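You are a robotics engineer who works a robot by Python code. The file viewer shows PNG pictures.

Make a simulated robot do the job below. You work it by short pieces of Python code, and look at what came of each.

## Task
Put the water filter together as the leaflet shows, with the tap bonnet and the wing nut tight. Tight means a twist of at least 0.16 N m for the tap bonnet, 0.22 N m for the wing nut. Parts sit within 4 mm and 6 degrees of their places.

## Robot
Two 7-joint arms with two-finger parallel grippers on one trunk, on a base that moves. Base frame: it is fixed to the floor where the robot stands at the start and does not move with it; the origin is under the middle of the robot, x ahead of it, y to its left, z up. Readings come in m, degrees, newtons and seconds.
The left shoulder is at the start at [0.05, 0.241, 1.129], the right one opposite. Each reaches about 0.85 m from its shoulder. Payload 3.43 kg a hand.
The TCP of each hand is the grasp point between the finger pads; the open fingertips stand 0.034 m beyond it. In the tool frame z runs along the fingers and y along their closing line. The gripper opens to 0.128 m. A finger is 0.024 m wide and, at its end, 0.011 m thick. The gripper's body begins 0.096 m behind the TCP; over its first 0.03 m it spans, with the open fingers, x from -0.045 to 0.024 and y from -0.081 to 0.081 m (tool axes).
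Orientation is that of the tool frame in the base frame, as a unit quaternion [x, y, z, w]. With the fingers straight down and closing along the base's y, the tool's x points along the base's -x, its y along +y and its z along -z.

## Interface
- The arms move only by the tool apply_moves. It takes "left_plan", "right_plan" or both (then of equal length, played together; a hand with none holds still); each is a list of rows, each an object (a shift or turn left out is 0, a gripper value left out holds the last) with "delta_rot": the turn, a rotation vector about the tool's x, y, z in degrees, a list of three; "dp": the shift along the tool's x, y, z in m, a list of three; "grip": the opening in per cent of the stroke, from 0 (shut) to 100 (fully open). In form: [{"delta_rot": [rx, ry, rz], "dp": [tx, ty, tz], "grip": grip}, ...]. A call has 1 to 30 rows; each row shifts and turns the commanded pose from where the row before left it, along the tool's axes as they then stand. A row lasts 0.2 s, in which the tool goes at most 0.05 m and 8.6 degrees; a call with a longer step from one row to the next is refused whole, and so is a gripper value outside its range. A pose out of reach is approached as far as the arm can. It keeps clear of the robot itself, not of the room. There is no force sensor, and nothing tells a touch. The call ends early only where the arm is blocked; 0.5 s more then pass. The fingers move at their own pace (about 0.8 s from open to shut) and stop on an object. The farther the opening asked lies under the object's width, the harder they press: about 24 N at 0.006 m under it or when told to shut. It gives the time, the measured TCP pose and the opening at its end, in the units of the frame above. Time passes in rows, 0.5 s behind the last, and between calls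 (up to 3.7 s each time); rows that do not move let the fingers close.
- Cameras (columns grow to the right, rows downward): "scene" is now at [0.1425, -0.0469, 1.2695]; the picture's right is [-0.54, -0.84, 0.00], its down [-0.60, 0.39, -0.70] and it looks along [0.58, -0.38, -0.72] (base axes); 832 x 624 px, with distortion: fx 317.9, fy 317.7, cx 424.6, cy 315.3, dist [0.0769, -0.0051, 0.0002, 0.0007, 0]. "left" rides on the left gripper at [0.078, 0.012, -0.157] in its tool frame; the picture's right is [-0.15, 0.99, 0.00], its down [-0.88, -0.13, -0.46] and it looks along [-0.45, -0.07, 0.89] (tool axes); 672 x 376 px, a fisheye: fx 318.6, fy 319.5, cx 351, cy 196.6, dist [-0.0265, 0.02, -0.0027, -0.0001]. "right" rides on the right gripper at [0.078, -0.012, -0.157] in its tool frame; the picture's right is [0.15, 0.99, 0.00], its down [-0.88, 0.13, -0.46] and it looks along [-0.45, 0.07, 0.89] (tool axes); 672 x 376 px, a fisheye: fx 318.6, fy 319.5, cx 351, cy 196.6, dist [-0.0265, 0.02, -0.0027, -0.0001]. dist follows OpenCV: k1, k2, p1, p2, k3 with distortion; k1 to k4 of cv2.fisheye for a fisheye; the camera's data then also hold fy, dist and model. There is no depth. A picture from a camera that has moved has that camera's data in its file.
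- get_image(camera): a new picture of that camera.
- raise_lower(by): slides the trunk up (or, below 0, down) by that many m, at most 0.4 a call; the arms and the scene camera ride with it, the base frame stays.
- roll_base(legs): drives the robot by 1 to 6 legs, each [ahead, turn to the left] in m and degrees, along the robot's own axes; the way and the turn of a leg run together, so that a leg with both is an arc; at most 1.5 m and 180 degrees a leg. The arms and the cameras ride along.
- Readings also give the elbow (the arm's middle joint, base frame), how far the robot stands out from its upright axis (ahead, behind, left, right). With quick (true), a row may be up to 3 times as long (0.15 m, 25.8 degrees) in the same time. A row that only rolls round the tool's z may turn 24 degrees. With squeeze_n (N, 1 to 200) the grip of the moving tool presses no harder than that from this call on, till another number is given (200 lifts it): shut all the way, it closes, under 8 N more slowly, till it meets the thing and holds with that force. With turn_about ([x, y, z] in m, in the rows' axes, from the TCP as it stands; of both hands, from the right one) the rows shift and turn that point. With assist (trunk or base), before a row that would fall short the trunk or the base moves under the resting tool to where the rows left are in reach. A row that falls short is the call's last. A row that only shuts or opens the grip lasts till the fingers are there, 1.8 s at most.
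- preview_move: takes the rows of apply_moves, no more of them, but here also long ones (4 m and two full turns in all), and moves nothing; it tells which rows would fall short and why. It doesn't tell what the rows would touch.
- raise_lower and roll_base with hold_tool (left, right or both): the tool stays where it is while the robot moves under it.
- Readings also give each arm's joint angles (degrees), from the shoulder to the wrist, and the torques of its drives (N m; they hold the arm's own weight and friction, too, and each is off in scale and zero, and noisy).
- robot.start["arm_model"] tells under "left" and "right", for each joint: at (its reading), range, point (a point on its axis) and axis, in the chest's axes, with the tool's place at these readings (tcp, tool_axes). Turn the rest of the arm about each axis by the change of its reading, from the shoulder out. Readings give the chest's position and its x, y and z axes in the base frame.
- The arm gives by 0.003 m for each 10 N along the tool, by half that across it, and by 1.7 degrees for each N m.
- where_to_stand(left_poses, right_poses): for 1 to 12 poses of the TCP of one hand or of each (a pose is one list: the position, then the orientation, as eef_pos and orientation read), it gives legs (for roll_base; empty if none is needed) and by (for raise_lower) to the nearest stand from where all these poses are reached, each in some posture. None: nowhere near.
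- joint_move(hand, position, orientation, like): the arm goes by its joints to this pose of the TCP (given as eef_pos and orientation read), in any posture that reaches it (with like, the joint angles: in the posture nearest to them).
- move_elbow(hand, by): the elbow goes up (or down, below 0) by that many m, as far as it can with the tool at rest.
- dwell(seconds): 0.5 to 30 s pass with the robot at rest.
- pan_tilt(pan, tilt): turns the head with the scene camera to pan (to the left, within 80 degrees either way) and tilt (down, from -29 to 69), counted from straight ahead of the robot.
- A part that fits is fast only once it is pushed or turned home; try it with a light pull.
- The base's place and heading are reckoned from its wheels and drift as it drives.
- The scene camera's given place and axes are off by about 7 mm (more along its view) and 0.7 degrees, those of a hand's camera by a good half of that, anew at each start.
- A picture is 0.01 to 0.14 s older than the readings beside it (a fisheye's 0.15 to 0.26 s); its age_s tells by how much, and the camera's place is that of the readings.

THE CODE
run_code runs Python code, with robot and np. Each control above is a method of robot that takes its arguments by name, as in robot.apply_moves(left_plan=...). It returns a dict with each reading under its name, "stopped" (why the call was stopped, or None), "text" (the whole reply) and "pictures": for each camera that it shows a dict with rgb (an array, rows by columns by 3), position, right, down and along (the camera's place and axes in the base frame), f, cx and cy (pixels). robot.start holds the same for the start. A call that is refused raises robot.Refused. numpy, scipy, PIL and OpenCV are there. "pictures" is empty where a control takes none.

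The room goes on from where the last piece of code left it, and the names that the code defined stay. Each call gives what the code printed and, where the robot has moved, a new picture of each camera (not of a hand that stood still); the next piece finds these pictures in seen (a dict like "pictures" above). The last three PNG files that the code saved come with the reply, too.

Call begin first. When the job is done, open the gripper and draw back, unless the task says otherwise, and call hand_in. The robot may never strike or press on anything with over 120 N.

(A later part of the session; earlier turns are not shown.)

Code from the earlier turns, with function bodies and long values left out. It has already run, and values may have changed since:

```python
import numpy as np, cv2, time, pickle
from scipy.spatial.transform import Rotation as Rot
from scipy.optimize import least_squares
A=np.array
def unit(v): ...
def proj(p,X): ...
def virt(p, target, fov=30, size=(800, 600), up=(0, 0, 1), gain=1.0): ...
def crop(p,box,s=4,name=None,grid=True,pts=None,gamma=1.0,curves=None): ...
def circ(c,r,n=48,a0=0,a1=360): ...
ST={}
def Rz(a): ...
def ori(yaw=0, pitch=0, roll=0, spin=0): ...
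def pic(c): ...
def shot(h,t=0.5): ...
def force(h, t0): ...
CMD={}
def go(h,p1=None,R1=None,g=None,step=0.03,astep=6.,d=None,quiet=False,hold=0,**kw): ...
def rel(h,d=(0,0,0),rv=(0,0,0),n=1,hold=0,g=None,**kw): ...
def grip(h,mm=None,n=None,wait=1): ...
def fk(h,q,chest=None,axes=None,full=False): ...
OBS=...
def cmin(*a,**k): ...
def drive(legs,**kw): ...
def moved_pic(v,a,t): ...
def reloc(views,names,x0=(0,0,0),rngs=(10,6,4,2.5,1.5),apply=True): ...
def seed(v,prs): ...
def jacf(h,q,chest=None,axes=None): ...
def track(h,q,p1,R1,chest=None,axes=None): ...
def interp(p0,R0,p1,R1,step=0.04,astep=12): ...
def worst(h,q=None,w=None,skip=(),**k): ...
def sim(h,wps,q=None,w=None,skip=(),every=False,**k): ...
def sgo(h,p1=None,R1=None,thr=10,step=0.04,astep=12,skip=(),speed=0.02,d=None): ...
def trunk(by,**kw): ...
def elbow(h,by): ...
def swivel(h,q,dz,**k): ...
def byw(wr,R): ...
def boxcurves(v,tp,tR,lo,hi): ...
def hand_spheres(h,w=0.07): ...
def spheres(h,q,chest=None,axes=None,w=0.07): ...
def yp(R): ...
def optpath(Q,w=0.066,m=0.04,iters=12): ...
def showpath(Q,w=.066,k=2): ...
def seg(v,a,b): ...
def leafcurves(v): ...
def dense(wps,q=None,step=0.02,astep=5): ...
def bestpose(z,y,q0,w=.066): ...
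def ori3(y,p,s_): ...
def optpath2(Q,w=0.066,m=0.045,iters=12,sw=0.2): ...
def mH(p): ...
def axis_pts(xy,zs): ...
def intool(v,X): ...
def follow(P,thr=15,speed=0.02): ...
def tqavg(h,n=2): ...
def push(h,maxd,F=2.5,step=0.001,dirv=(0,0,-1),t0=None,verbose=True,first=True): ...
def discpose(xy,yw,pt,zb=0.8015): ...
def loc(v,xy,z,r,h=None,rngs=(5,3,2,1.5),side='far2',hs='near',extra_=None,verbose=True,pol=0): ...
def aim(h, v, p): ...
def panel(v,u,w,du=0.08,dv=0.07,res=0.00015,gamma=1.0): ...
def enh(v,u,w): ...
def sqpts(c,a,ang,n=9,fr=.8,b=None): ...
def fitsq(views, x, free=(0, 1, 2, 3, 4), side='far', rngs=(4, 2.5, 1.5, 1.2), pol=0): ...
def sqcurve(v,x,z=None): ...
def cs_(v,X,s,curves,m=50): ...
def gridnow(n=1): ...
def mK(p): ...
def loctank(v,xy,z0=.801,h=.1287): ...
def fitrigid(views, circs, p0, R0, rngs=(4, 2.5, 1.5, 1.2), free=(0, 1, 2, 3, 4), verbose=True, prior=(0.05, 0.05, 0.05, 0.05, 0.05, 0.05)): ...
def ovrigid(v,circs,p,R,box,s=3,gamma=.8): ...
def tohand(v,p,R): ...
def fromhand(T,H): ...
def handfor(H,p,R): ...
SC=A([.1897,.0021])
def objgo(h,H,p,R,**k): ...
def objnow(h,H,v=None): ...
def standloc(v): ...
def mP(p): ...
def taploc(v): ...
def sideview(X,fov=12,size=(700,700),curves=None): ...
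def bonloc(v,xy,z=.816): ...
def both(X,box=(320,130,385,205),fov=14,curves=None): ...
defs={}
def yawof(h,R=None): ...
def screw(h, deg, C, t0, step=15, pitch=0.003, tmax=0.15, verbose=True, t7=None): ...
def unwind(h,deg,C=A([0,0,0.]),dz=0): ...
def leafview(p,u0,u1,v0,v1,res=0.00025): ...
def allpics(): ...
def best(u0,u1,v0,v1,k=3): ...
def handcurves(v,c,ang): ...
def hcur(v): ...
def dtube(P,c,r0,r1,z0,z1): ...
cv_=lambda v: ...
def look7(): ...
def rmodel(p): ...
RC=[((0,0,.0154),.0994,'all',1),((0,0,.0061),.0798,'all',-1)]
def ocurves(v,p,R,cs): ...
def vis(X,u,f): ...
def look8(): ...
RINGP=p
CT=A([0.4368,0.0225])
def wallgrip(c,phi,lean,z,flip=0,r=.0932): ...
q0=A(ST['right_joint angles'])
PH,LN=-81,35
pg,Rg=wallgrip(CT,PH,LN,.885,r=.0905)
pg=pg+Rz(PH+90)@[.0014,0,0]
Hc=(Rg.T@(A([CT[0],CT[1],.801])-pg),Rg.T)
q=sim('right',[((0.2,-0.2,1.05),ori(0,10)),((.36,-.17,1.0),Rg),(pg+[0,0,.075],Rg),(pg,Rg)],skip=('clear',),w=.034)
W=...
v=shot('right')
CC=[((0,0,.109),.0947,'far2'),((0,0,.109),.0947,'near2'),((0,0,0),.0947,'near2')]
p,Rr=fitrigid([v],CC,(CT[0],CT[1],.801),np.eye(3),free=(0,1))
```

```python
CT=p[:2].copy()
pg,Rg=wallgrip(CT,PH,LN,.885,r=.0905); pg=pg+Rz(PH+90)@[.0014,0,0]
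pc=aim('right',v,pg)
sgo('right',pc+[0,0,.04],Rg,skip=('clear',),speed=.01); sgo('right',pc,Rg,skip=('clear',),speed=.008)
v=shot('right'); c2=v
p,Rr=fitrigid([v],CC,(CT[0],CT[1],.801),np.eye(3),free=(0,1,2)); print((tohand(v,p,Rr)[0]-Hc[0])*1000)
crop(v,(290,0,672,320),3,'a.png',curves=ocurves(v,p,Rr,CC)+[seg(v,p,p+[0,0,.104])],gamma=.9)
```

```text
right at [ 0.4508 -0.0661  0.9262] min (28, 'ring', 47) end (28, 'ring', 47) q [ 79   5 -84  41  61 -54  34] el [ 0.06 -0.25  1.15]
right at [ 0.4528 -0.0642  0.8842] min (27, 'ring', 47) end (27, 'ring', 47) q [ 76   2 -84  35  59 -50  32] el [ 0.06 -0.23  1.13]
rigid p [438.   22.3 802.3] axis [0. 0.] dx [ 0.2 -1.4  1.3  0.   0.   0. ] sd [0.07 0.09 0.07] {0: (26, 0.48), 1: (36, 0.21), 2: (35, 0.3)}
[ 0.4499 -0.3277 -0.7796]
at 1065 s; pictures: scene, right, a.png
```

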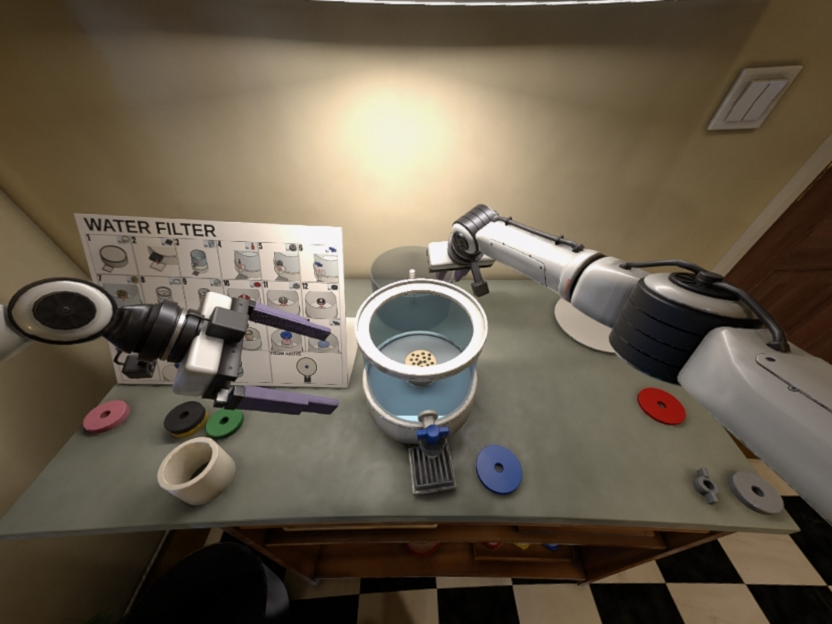

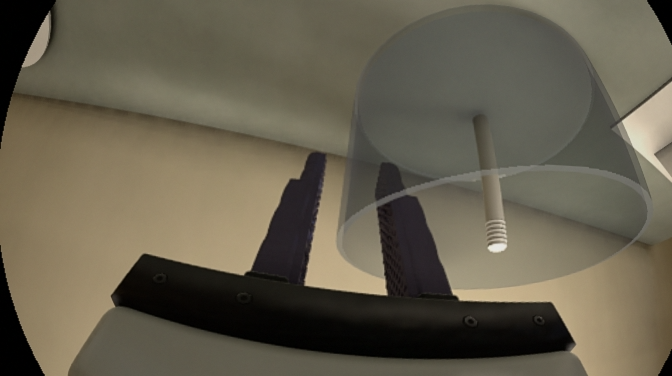

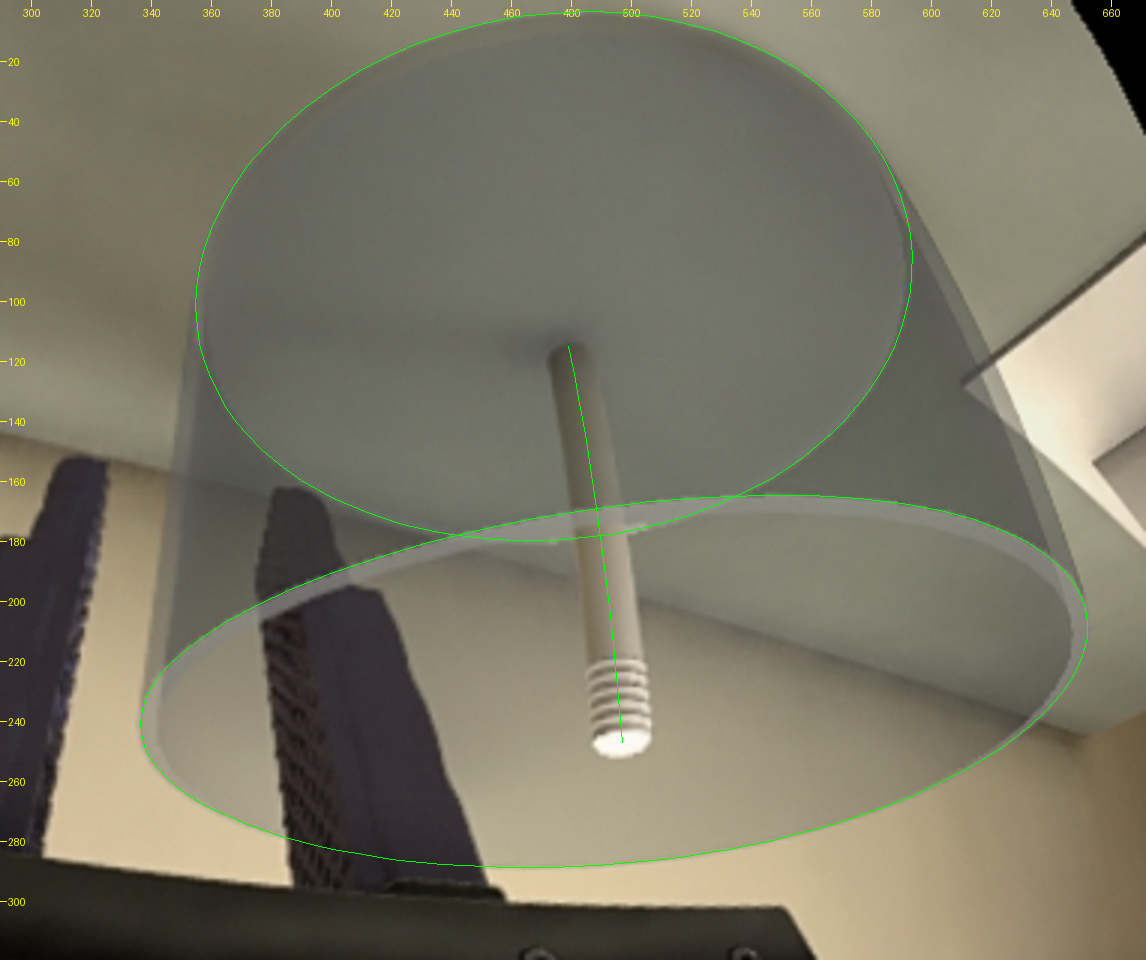

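```python
grip('right',0,n=7); grip('right',0,n=200)
v=shot('right'); p,Rr=fitrigid([v],CC,p,np.eye(3)); Hc=tohand(v,p,Rr); t0=tqavg('right')
go('right',d=(-.001,0,.008),step=.002); go('right',d=(-.005,-.004,.010),step=.003,hold=1)
v,p,Rr=objnow('right',Hc); p,Rr=fitrigid([v],CC,p,Rr,rngs=(8,5,3,2,1.5)); print(force('right',t0),ST['right_width'])
crop(v,(290,0,672,320),3,'a.png',curves=ocurves(v,p,Rr,CC)+[seg(v,p,p+Rr@[0,0,.104])],gamma=.9)
```

```text
right width 0.0079
right width 0.0079
rigid p [436.7  23.9 798.1] axis [1.86 0.13] dx [-1.4  1.6 -4.3 -0.1  1.9  0. ] sd [0.07 0.12 0.16 0.04 0.05] {0: (15, 0.45), 1: (24, 0.2), 2: (36, 0.11)}
right at [ 0.452  -0.0656  0.8933] err [ 0.8 -0.4  0.2] [-0.7 -0.  -0.2] w 0.0088 q [ 77   3 -87  36  61 -51  33]
right at [ 0.4456 -0.0683  0.9031] err [-0.9  1.  -0.1] [ 0.3  0.3 -0.1] w 0.0076 q [ 78   6 -86  42  60 -52  35]
rigid p [433.3  20.2 816. ] axis [0.42 0.09] dx [ 2.1 -0.1 -0.6  0.  -1.5  0. ] sd [0.07 0.13 0.16 0.04 0.05] {0: (18, 0.55), 1: (26, 0.26), 2: (35, 0.13)}
[1.0569 1.1051 2.9581] 0.0076
at 1073 s; pictures: scene, right, a.png
```

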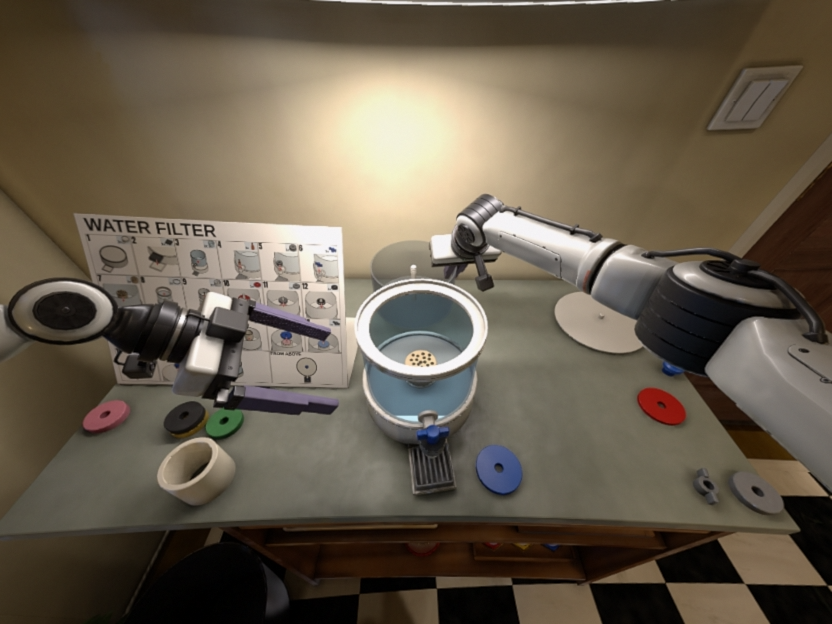

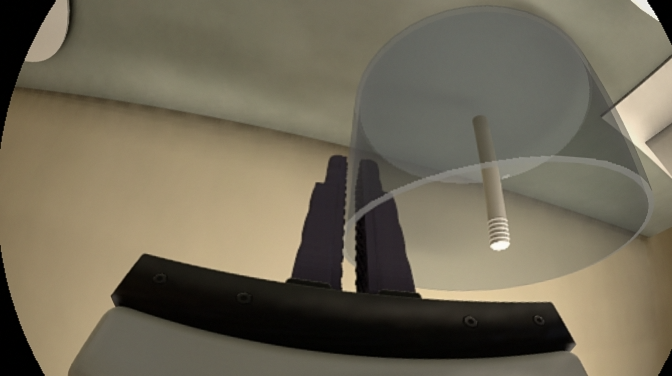

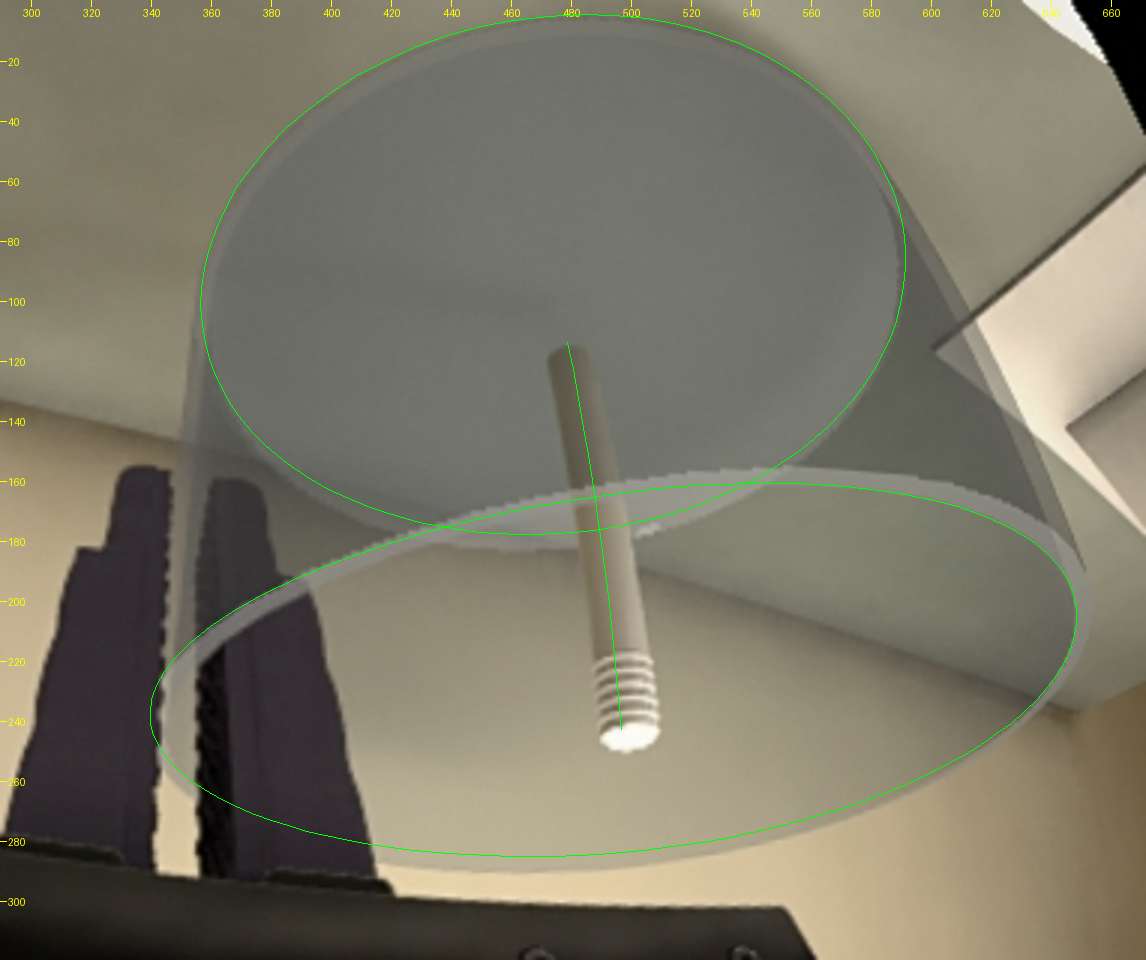

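```python
src='''
def ptfit(v,circs,pts,p0,R0):
    def P(x): return A(p0)+x[:3]/1000,Rot.from_rotvec(np.radians([x[3],x[4],0])).as_matrix()@R0
    def res(x):
        p,R=P(x); o=[]
        for (c,r),uv in circs:
            cv=proj(v,p+circ(c,r,720)@R.T)
            for q in A(uv,float):
                d=cv-q; k=np.argmin((d**2).sum(1)); t=unit(cv[(k+1)%719]-cv[k-1]); o.append(d[k,0]*t[1]-d[k,1]*t[0])
        for X,uv in pts: o+=list(proj(v,p+R@A(X))-A(uv))
        return o
    s=least_squares(res,np.zeros(5),diff_step=None,x_scale=1.); p,R=P(s.x); print('ptfit',(p*1000).round(1),np.degrees(R[:2,2]).round(2),s.fun.round(1)); return p,R
def ocurves(v,p,R,cs): return [proj(v,p+circ(c[0],c[1],90)@R.T) for c in cs]
'''
open('lib20.py','w').write(src); exec(src)
top=[(520,156.5),(560,155.5),(600,160),(640,178),(653,205),(460,166.5),(400,186),(360,209),(470,290),(540,283),(600,262),(640,233),(420,287.5)]
bot=[(490,4),(440,11),(400,30),(540,13),(575,40)]
p,Rr=ptfit(v,[(((0,0,.109),.0947),top),(((0,0,0),.0947),bot)],[((0,0,.104),(499.5,245)),((0,0,.003),(479.5,119))],p,Rr)
p,Rr=fitrigid([v],CC,p,Rr,rngs=(2,1.5,1.2))
crop(v,(290,0,672,320),3,'a.png',curves=ocurves(v,p,Rr,CC)+[seg(v,p,p+Rr@[0,0,.104])],gamma=.9)
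```

```text
ptfit [432.5  19.9 819. ] [-1.07 -0.33] [ 0.5  0.2  0.1 -0.9 -0.8  0.2 -0.2 -0.9 -0.3  0.9  0.4 -0.1  0.2 -0.3 -0.3  0.2  1.7  0.5 -0.1  0.5  0.7 -0.5]
rigid p [433.3  19.6 819. ] axis [-1.43 -0.03] dx [ 0.7 -0.3  0.  -0.3 -0.4  0. ] sd [0.08 0.12 0.12 0.03 0.05] {0: (24, 0.22), 1: (32, 0.19), 2: (35, 0.21)}
at 1073 s; pictures: a.png
```

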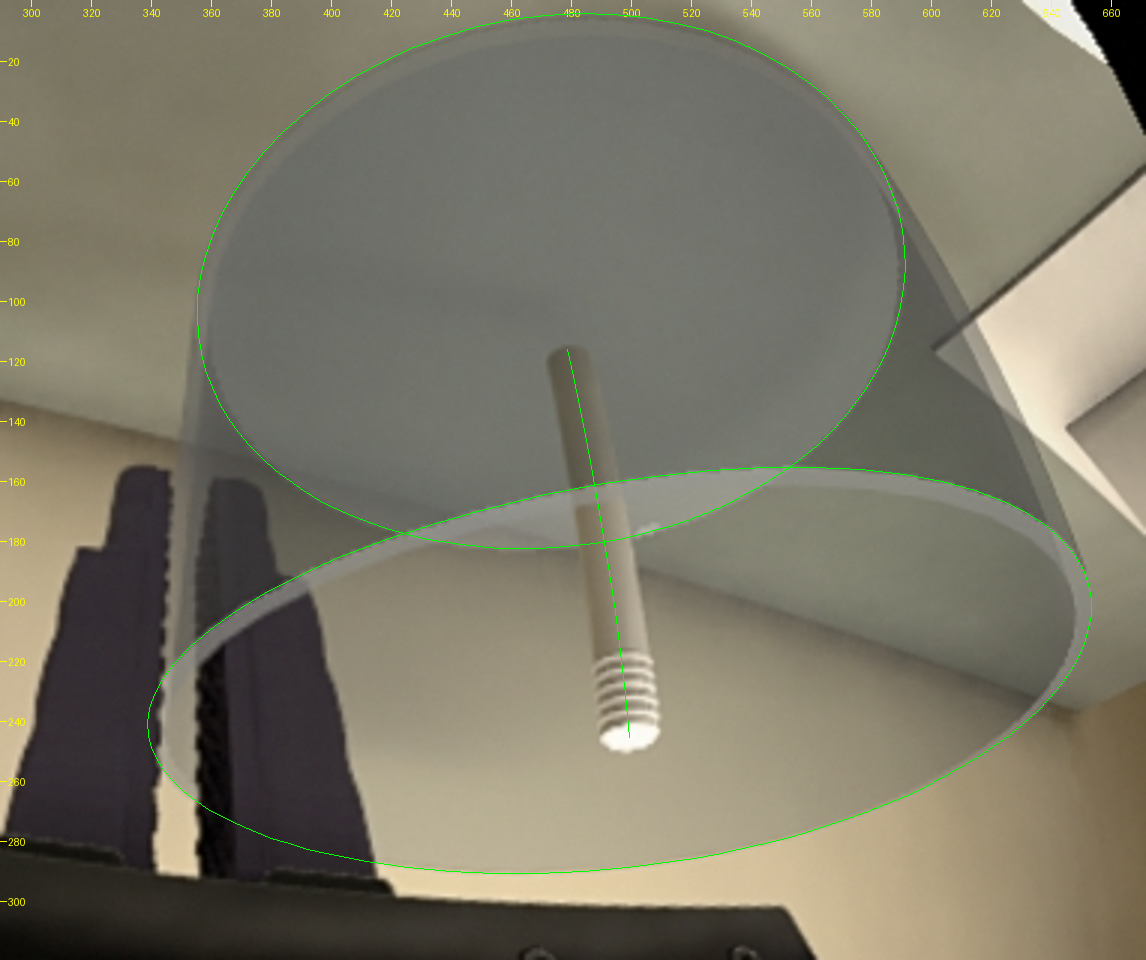

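```python
Hc=tohand(v,p,Rr)
def ogo(h,H,c,a=0,**k):
    pt,Rt=handfor(H,c,Rz(a)); sgo(h,pt,Rt,**k)
def refit(h,H,cs,rngs=(2.5,2,1.5,1.2)):
    v,p,Rr=objnow(h,H); p,Rr=fitrigid([v],cs,p,Rr,rngs=rngs); H2=tohand(v,p,Rr)
    print('creep mm',((H2[0]-H[0])*1000).round(1),'deg',np.degrees(np.arccos(np.clip(H2[1][:,2]@H[1][:,2],-1,1))).round(2),'w',ST[h+'_width']); return v,p,Rr,H2
del OBS['clear']
ogo('right',Hc,(.425,0.0,.827),speed=.01)
ogo('right',Hc,(.41,-.12,.83),speed=.015)
v,p,Rr,Hc=refit('right',Hc,CC)
ogo('right',Hc,(.33,-.22,.835),-5,speed=.015); ogo('right',Hc,(.22,-.245,.84),-9,speed=.015)
v,p,Rr,Hc=refit('right',Hc,CC)
crop(v,(290,0,672,320),3,'a.png',curves=ocurves(v,p,Rr,CC)+[seg(v,p,p+Rr@[0,0,.104])],gamma=.9)
```

```text
right at [ 0.4424 -0.0901  0.9125] min (40, 'ring', 47) end (40, 'ring', 47) q [ 78   9 -85  46  62 -55  34] el [ 0.06 -0.27  1.14]
right at [ 0.4251 -0.2102  0.9142] min (63, 'ring', 47) end (84, 'wall', 53) q [ 77  29 -83  61  64 -54  29] el [ 0.03 -0.37  1.15]
rigid p [ 409.9 -121.5  830.8] axis [-0.02  0.01] dx [ 0.  -0.1  0.  -0.  -0.   0. ] sd [0.07 0.12 0.12 0.03 0.05] {0: (24, 0.3), 1: (32, 0.18), 2: (32, 0.16)}
creep mm [-0.  -0.1 -0. ] deg 1.2 w 0.0075
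right at [ 0.3393 -0.3102  0.9188] min (106, 'wall', 53) end (157, 'ring', 40) q [ 74  53 -83  88  60 -56  39] el [-0.05 -0.47  1.15]
right at [ 0.2216 -0.3371  0.9244] min (157, 'ring', 40) end (172, 'ring', 37) q [ 68  73 -82 116  52 -59  54] el [-0.14 -0.53  1.17]
rigid p [ 217.1 -246.8  841.4] axis [-0.06 -0.29] dx [ 0.   0.2 -0.1  0.   0.   0. ] sd [0.07 0.15 0.12 0.04 0.05] {0: (25, 0.24), 1: (31, 0.18), 2: (29, 0.18)}
creep mm [0.1 0.2 0.1] deg 1.49 w 0.0075
at 1086 s; pictures: scene, right, a.png
```

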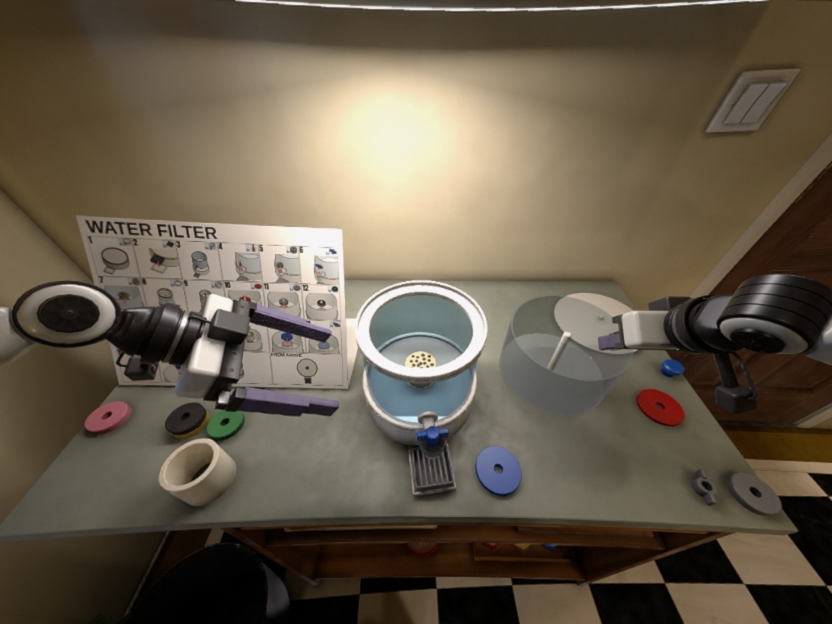

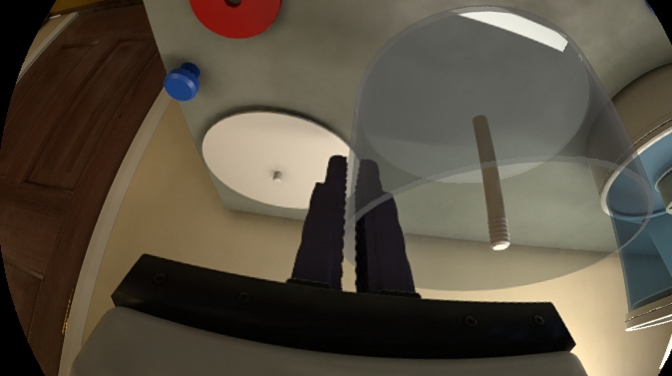

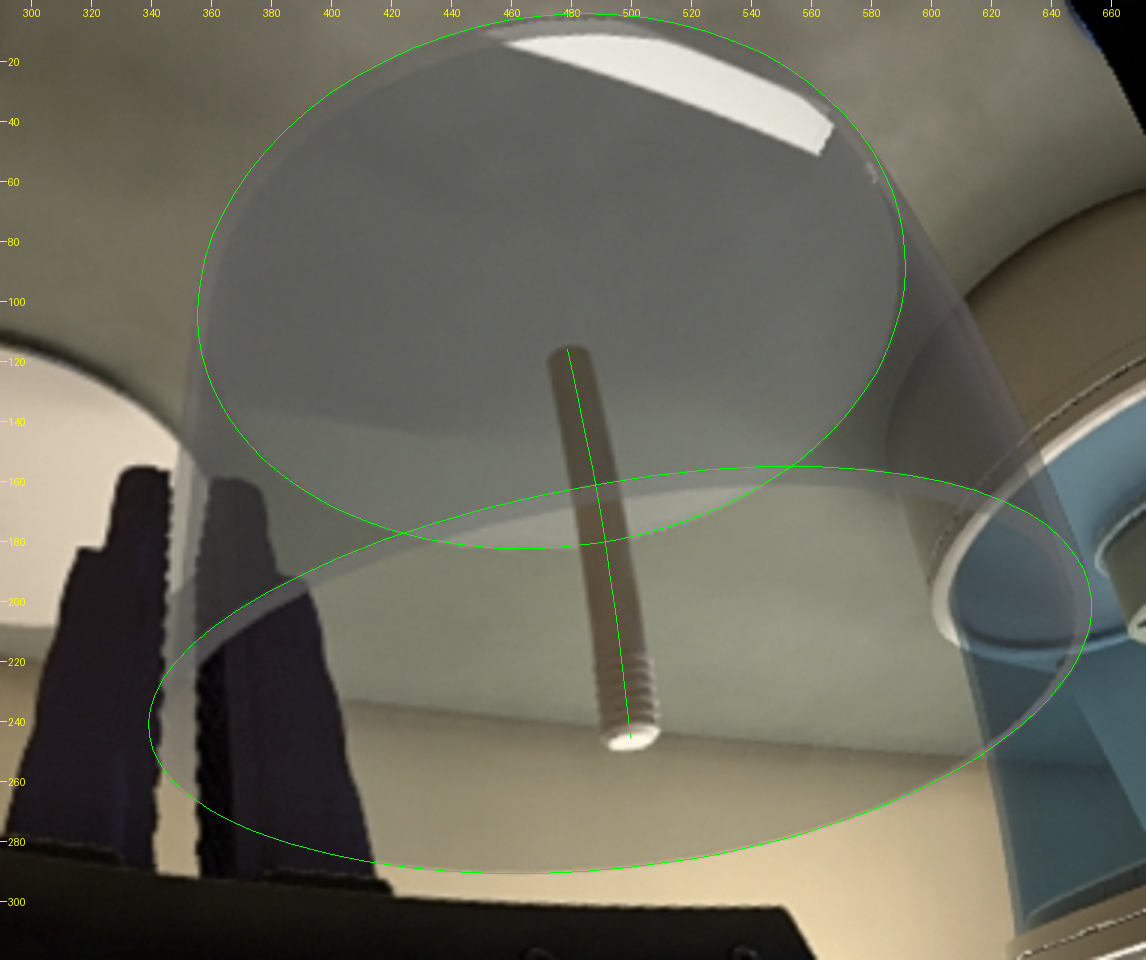

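```python
def orth(H): return H[0],Rot.from_matrix(H[1]).as_matrix()
Hc=orth(Hc)
ogo('right',Hc,(.19,-.23,1.03),-9,speed=.02); ogo('right',Hc,(.19,0.0,1.03),-9,speed=.015); ogo('right',Hc,(.19,0.0,1.014),-9,speed=.006)
v,p,Rr,H2=refit('right',Hc,CC)
pr,Rq=fitrigid([v],RC,RINGP,np.eye(3),free=(0,1,2),rngs=(3,2,1.5))
crop(v,(290,0,672,320),3,'b.png',curves=ocurves(v,p,Rr,CC)+ocurves(v,pr,Rq,RC),gamma=.9)
def sideL(z=.995,H=420):
    vl=pic('left'); q=virt(vl,(SC[0],SC[1],z),42,(1600,H)); crop(q,(0,0,1600,H),1,'a.png',gamma=.8); return vl,q
vl,q=sideL()
```

```text
right at [ 0.1914 -0.3198  1.1151] min (156, 'shelf', 43) end (156, 'shelf', 43) q [ 97  73 -76 122  77 -84  49] el [-0.13 -0.53  1.22]
right at [ 0.192  -0.0927  1.1123] min (81, 'ring', 58) end (81, 'ring', 58) q [ 98  31 -78 117  69 -98  82] el [ 0.03 -0.39  1.25]
right at [ 0.192  -0.0903  1.0975] min (67, 'ring', 58) end (67, 'ring', 58) q [ 97  32 -80 118  68 -96  84] el [ 0.03 -0.38  1.24]
rigid p [ 190.6   -1.3 1013.5] axis [-0.25 -0.1 ] dx [ 0.2 -0.2  0.2  0.  -0.1  0. ] sd [0.07 0.11 0.12 0.03 0.05] {0: (25, 0.44), 1: (30, 0.2), 2: (35, 0.15)}
creep mm [-0.2 -0.2 -0.1] deg 0.0 w 0.0075
rigid p [190.6   0.  985.5] axis [0. 0.] dx [ 0.6  0.  -0.1  0.   0.   0. ] sd [0.06 0.05 0.07] {0: (99, 0.21), 1: (106, 0.21)}
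at 1099 s; pictures: scene, right, b.png, a.png
```

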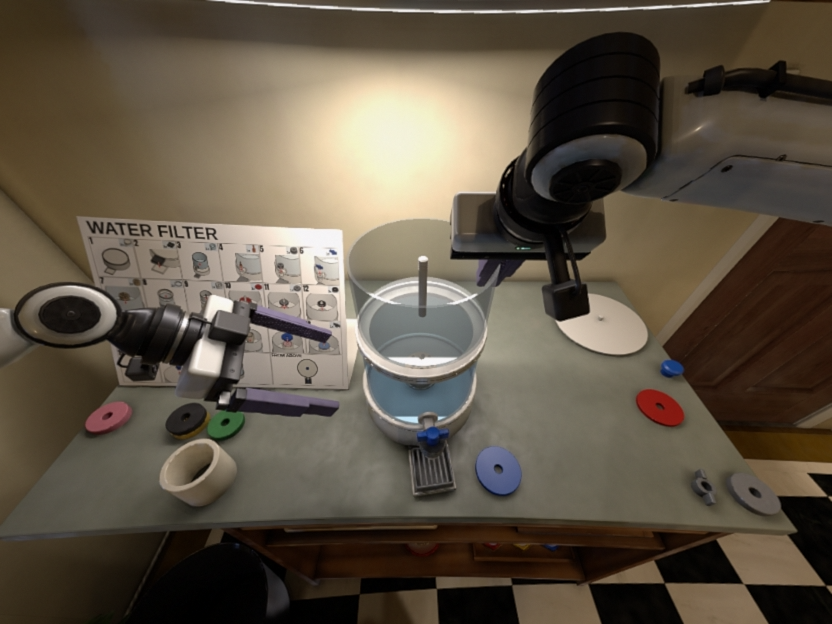

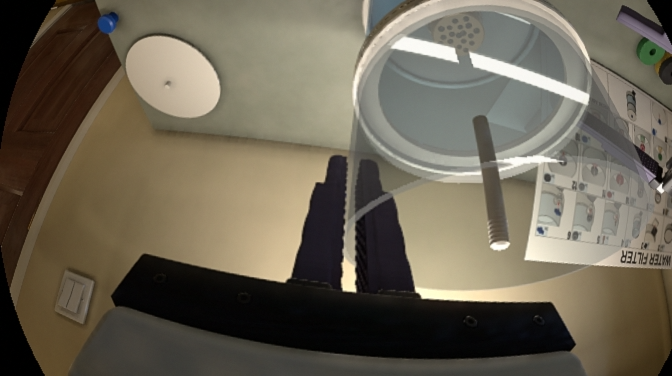

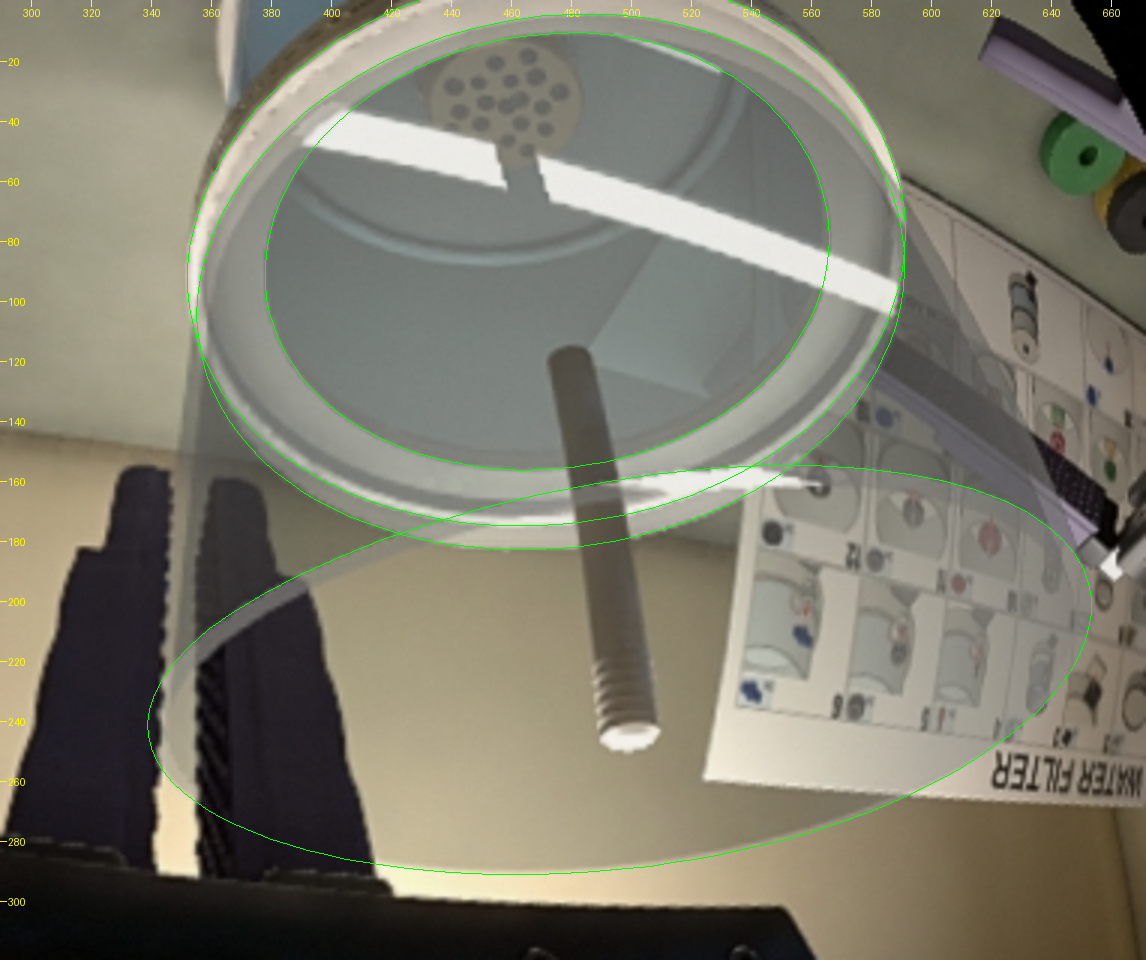

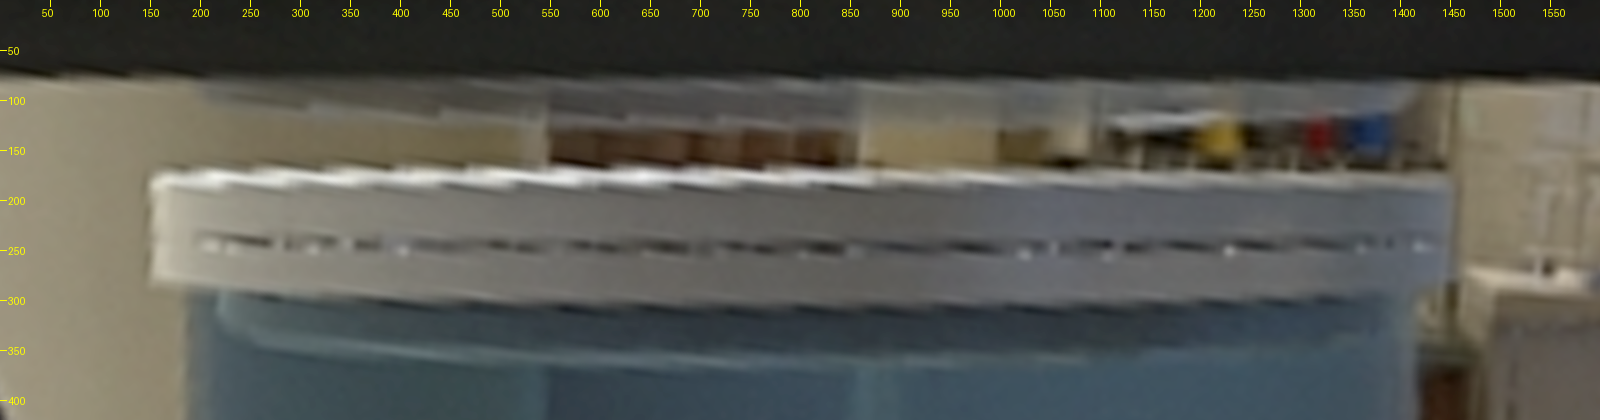

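```python
d=A([pr[0],pr[1],pr[2]+.0154+.003])-p; print(d*1000)
rel('right',d,n=3,hold=1,free=False)
def look9():
    v,p,Rr=objnow('right',Hc); pr,Rq=fitrigid([v],RC,RINGP,np.eye(3),free=(0,1,2),rngs=(2.5,2,1.5),verbose=False); print('tank-ring',((p-pr)*1000).round(1),'axis',np.degrees(Rr[:2,2]).round(2))
    crop(v,(330,0,620,220),4,'b.png',curves=ocurves(v,p,Rr,CC[2:])+ocurves(v,pr,Rq,RC),gamma=.9); sideL(); return v,p,pr
v,p,pr=look9()
```

```text
[-0.0061  1.3412 -9.5442]
tank-ring [-0.2 -0.6 18.8] axis [-0.1   0.05]
at 1100 s; pictures: scene, right, b.png, a.png
```

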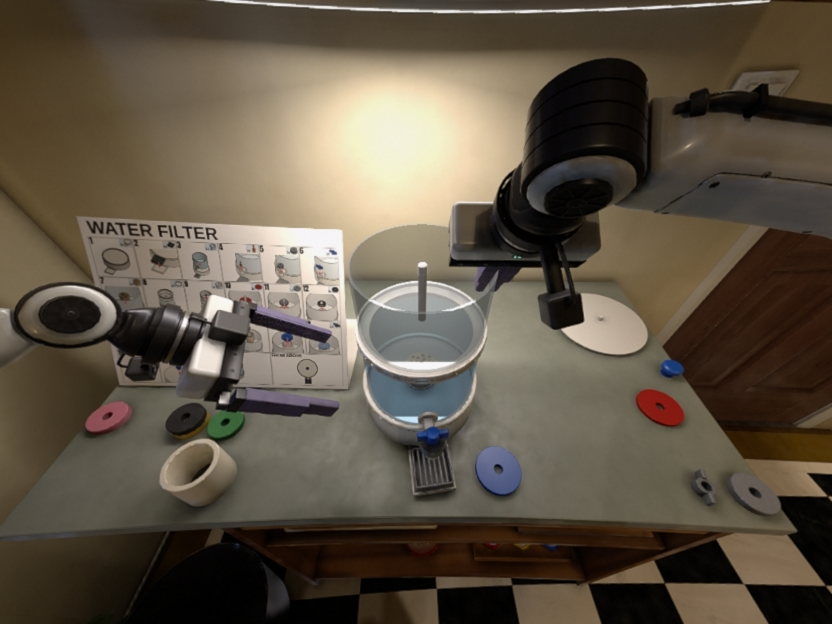

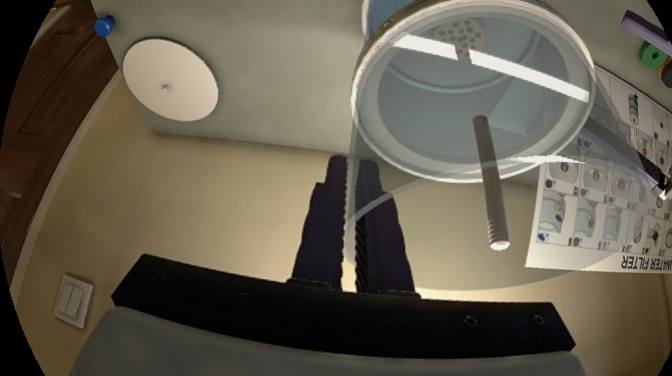

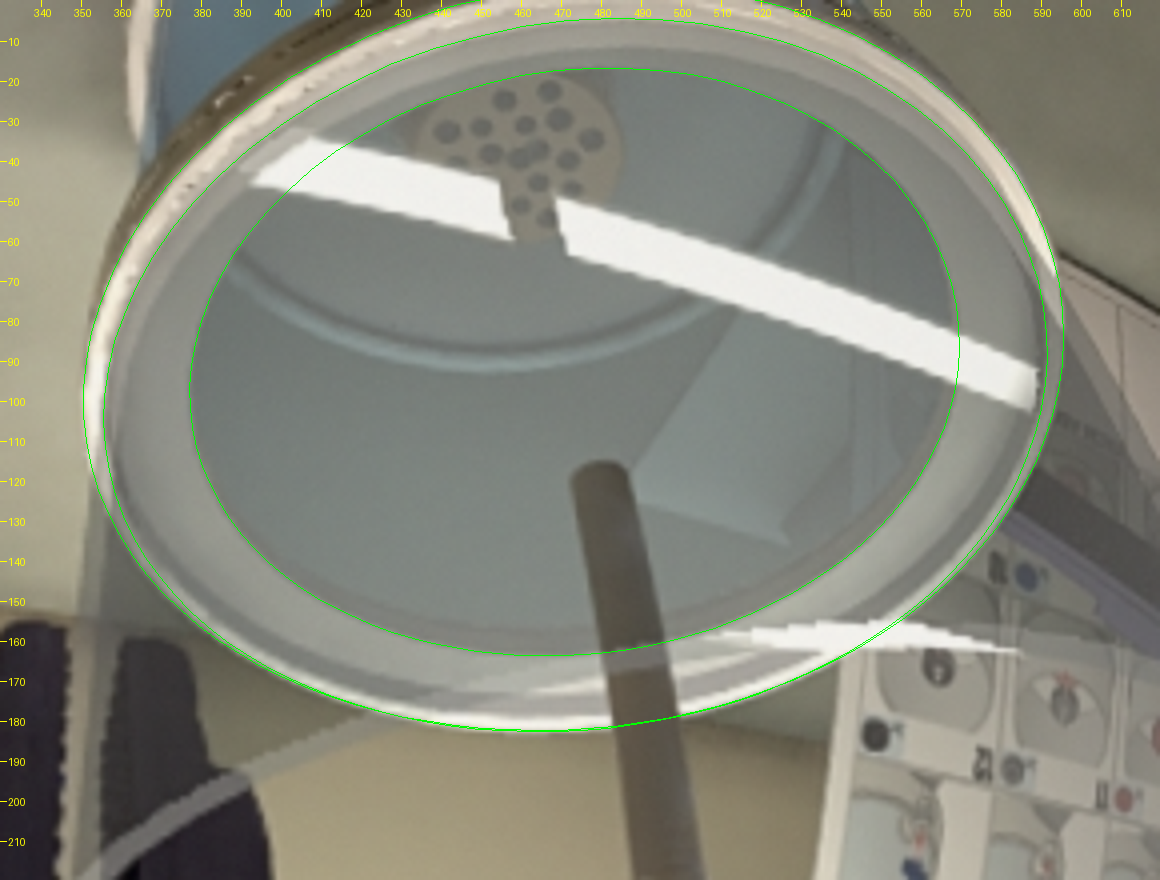

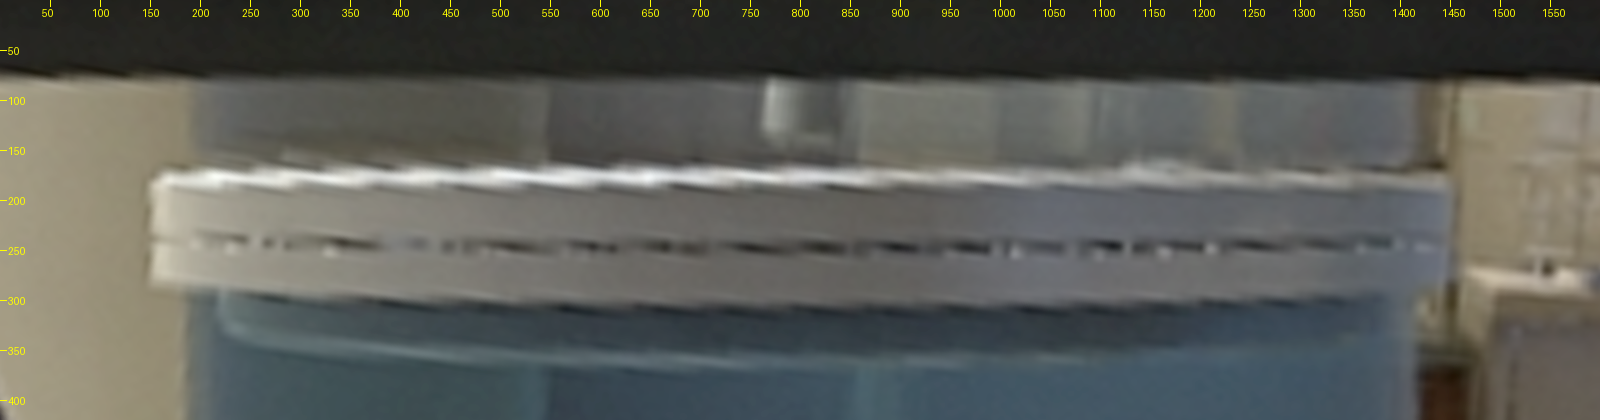

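```python
rel('right',(0.0002,0.0005,0),free=False)
hit=push('right',0.018,F=2.5); t0=ST['t0']
v,p,pr=look9()
```

```text
push True 1081.4:1081.7/[ 0.  -0.2 -0.1] 1080.4:1080.1/[ 0.3  0.3 -0.2] 1079.4:1080.2/[ 0.1 -0.1 -0.3] 1078.4:1078.5/[-0.2  0.   0.2] 1077.4:1078.2/[-0.2 -0.  -0.7] 1076.4:1078.2/[ 0.2  1.2 -2.3] 1075.4:1078.2/[ 0.3  2.4 -4.3]
tank-ring [-0.5  0.7  8. ] axis [-0.   -0.09]
at 1108 s; pictures: scene, right, b.png, a.png
```

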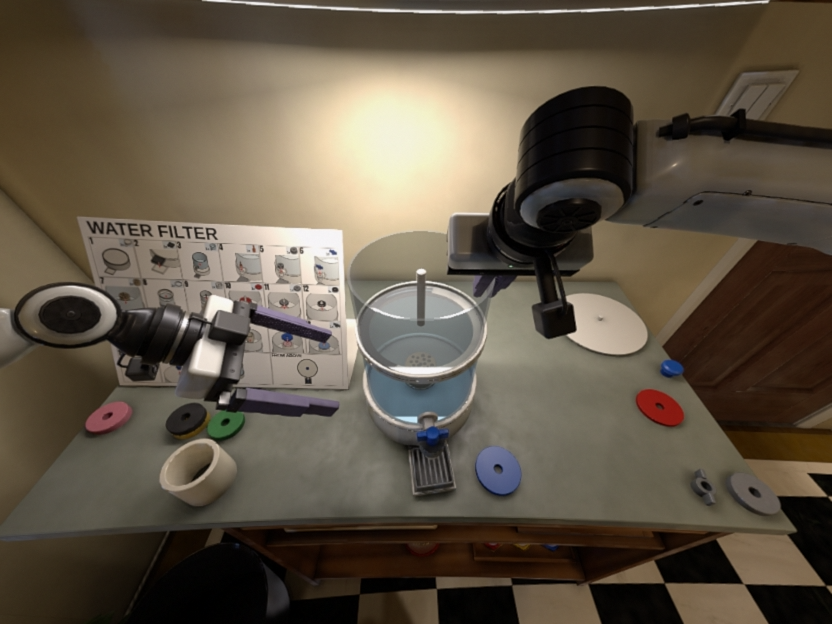

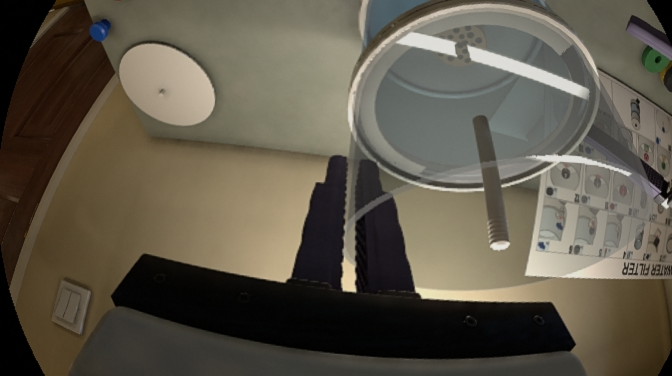

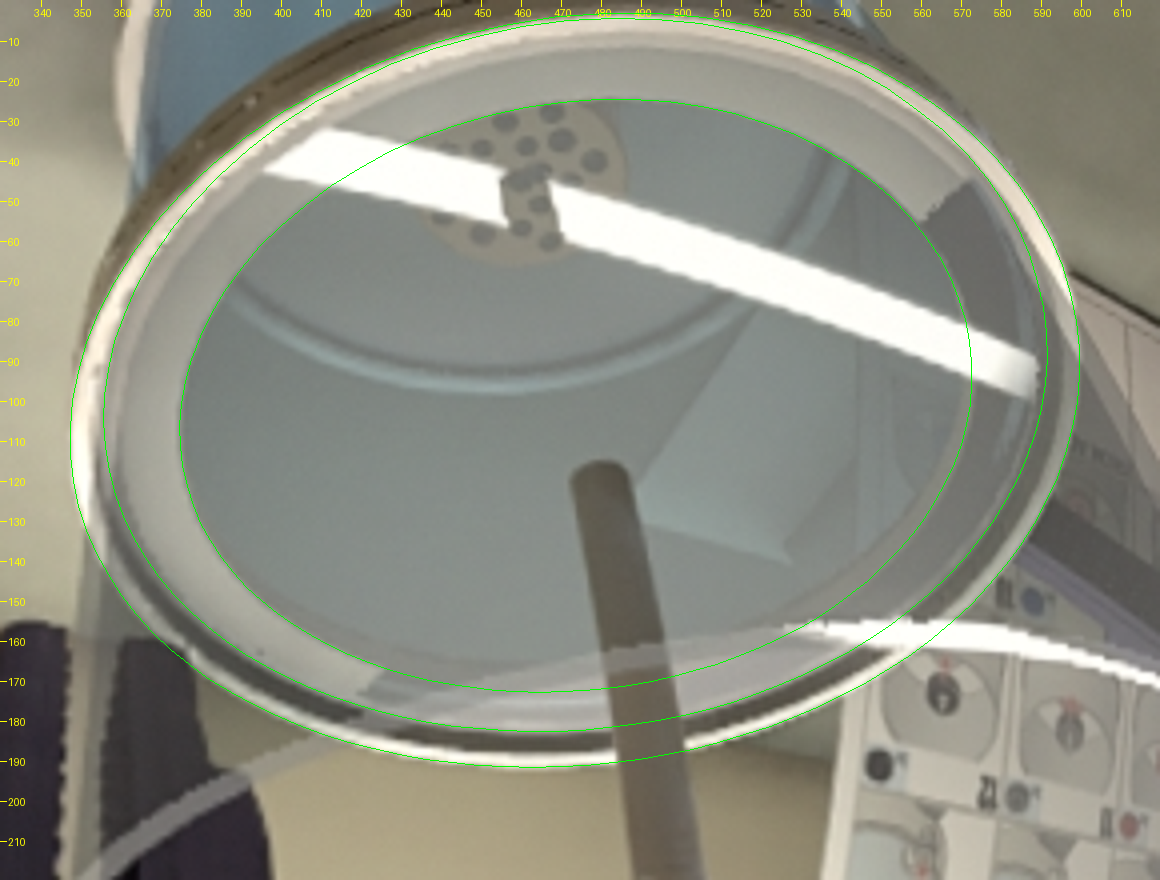

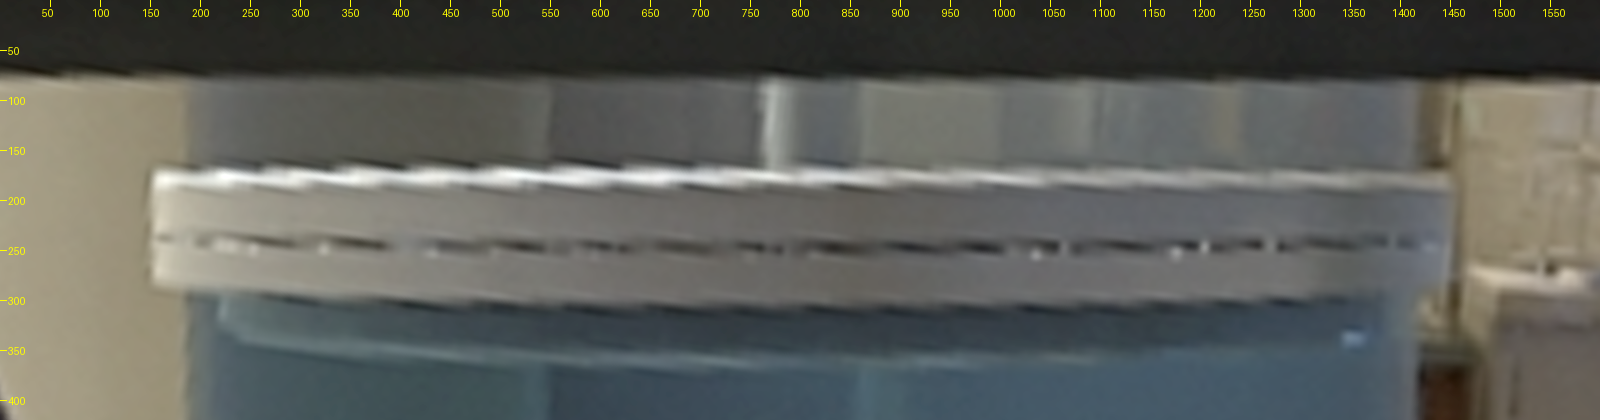

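```python
grip('right',30)
v=shot('right'); p,Rr=fitrigid([v],CC,p,np.eye(3),rngs=(2.5,2,1.5)); pr,Rq=fitrigid([v],RC,RINGP,np.eye(3),rngs=(2.5,2,1.5))
sim('right',[(CMD['right'][0]+[0,0,.075],CMD['right'][1])])
sgo('right',d=(0,0,.075),speed=.01)
v=shot('right'); p,Rr=fitrigid([v],CC,p,np.eye(3),rngs=(2.5,2,1.5)); UT=p
crop(v,(290,0,672,320),3,'a.png',curves=ocurves(v,p,Rr,CC)+[seg(v,p,p+Rr@[0,0,.104])],gamma=.9)
```

```text
right width 0.0305
rigid p [190.2   2.  993.8] axis [ 0.26 -0.02] dx [-1.3  0.9 -1.4  0.   0.3  0. ] sd [0.1  0.09 0.07 0.03 0.05] {0: (28, 0.18), 1: (35, 0.28), 2: (32, 0.53)}
rigid p [191.4   1.5 986.2] axis [0.07 0.12] dx [ 1.4  1.5  0.6 -0.1  0.1  0. ] sd [0.08 0.06 0.09 0.05 0.05] {0: (108, 0.2), 1: (109, 0.25)}
sim [ 0.192 -0.089  1.15 ] min (62, 'ring', 58) end (118, 'ring', 58) err 0 [ 102.   30.  -76.  114.   74. -100.   81.] el [ 0.03 -0.38  1.27]
right at [ 0.1919 -0.09    1.1506] min (81, 'ring', 58) end (118, 'ring', 58) q [ 102   30  -76  114   75 -100   80] el [ 0.03 -0.38  1.27]
rigid p [188.1   0.8 992.3] axis [0.65 0.06] dx [-2.1 -1.2 -1.5 -0.1  0.7  0. ] sd [0.19 0.18 0.14 0.06 0.07] {0: (58, 0.33), 1: (33, 0.17), 2: (6, 0.36)}
at 1113 s; pictures: scene, right, a.png
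```

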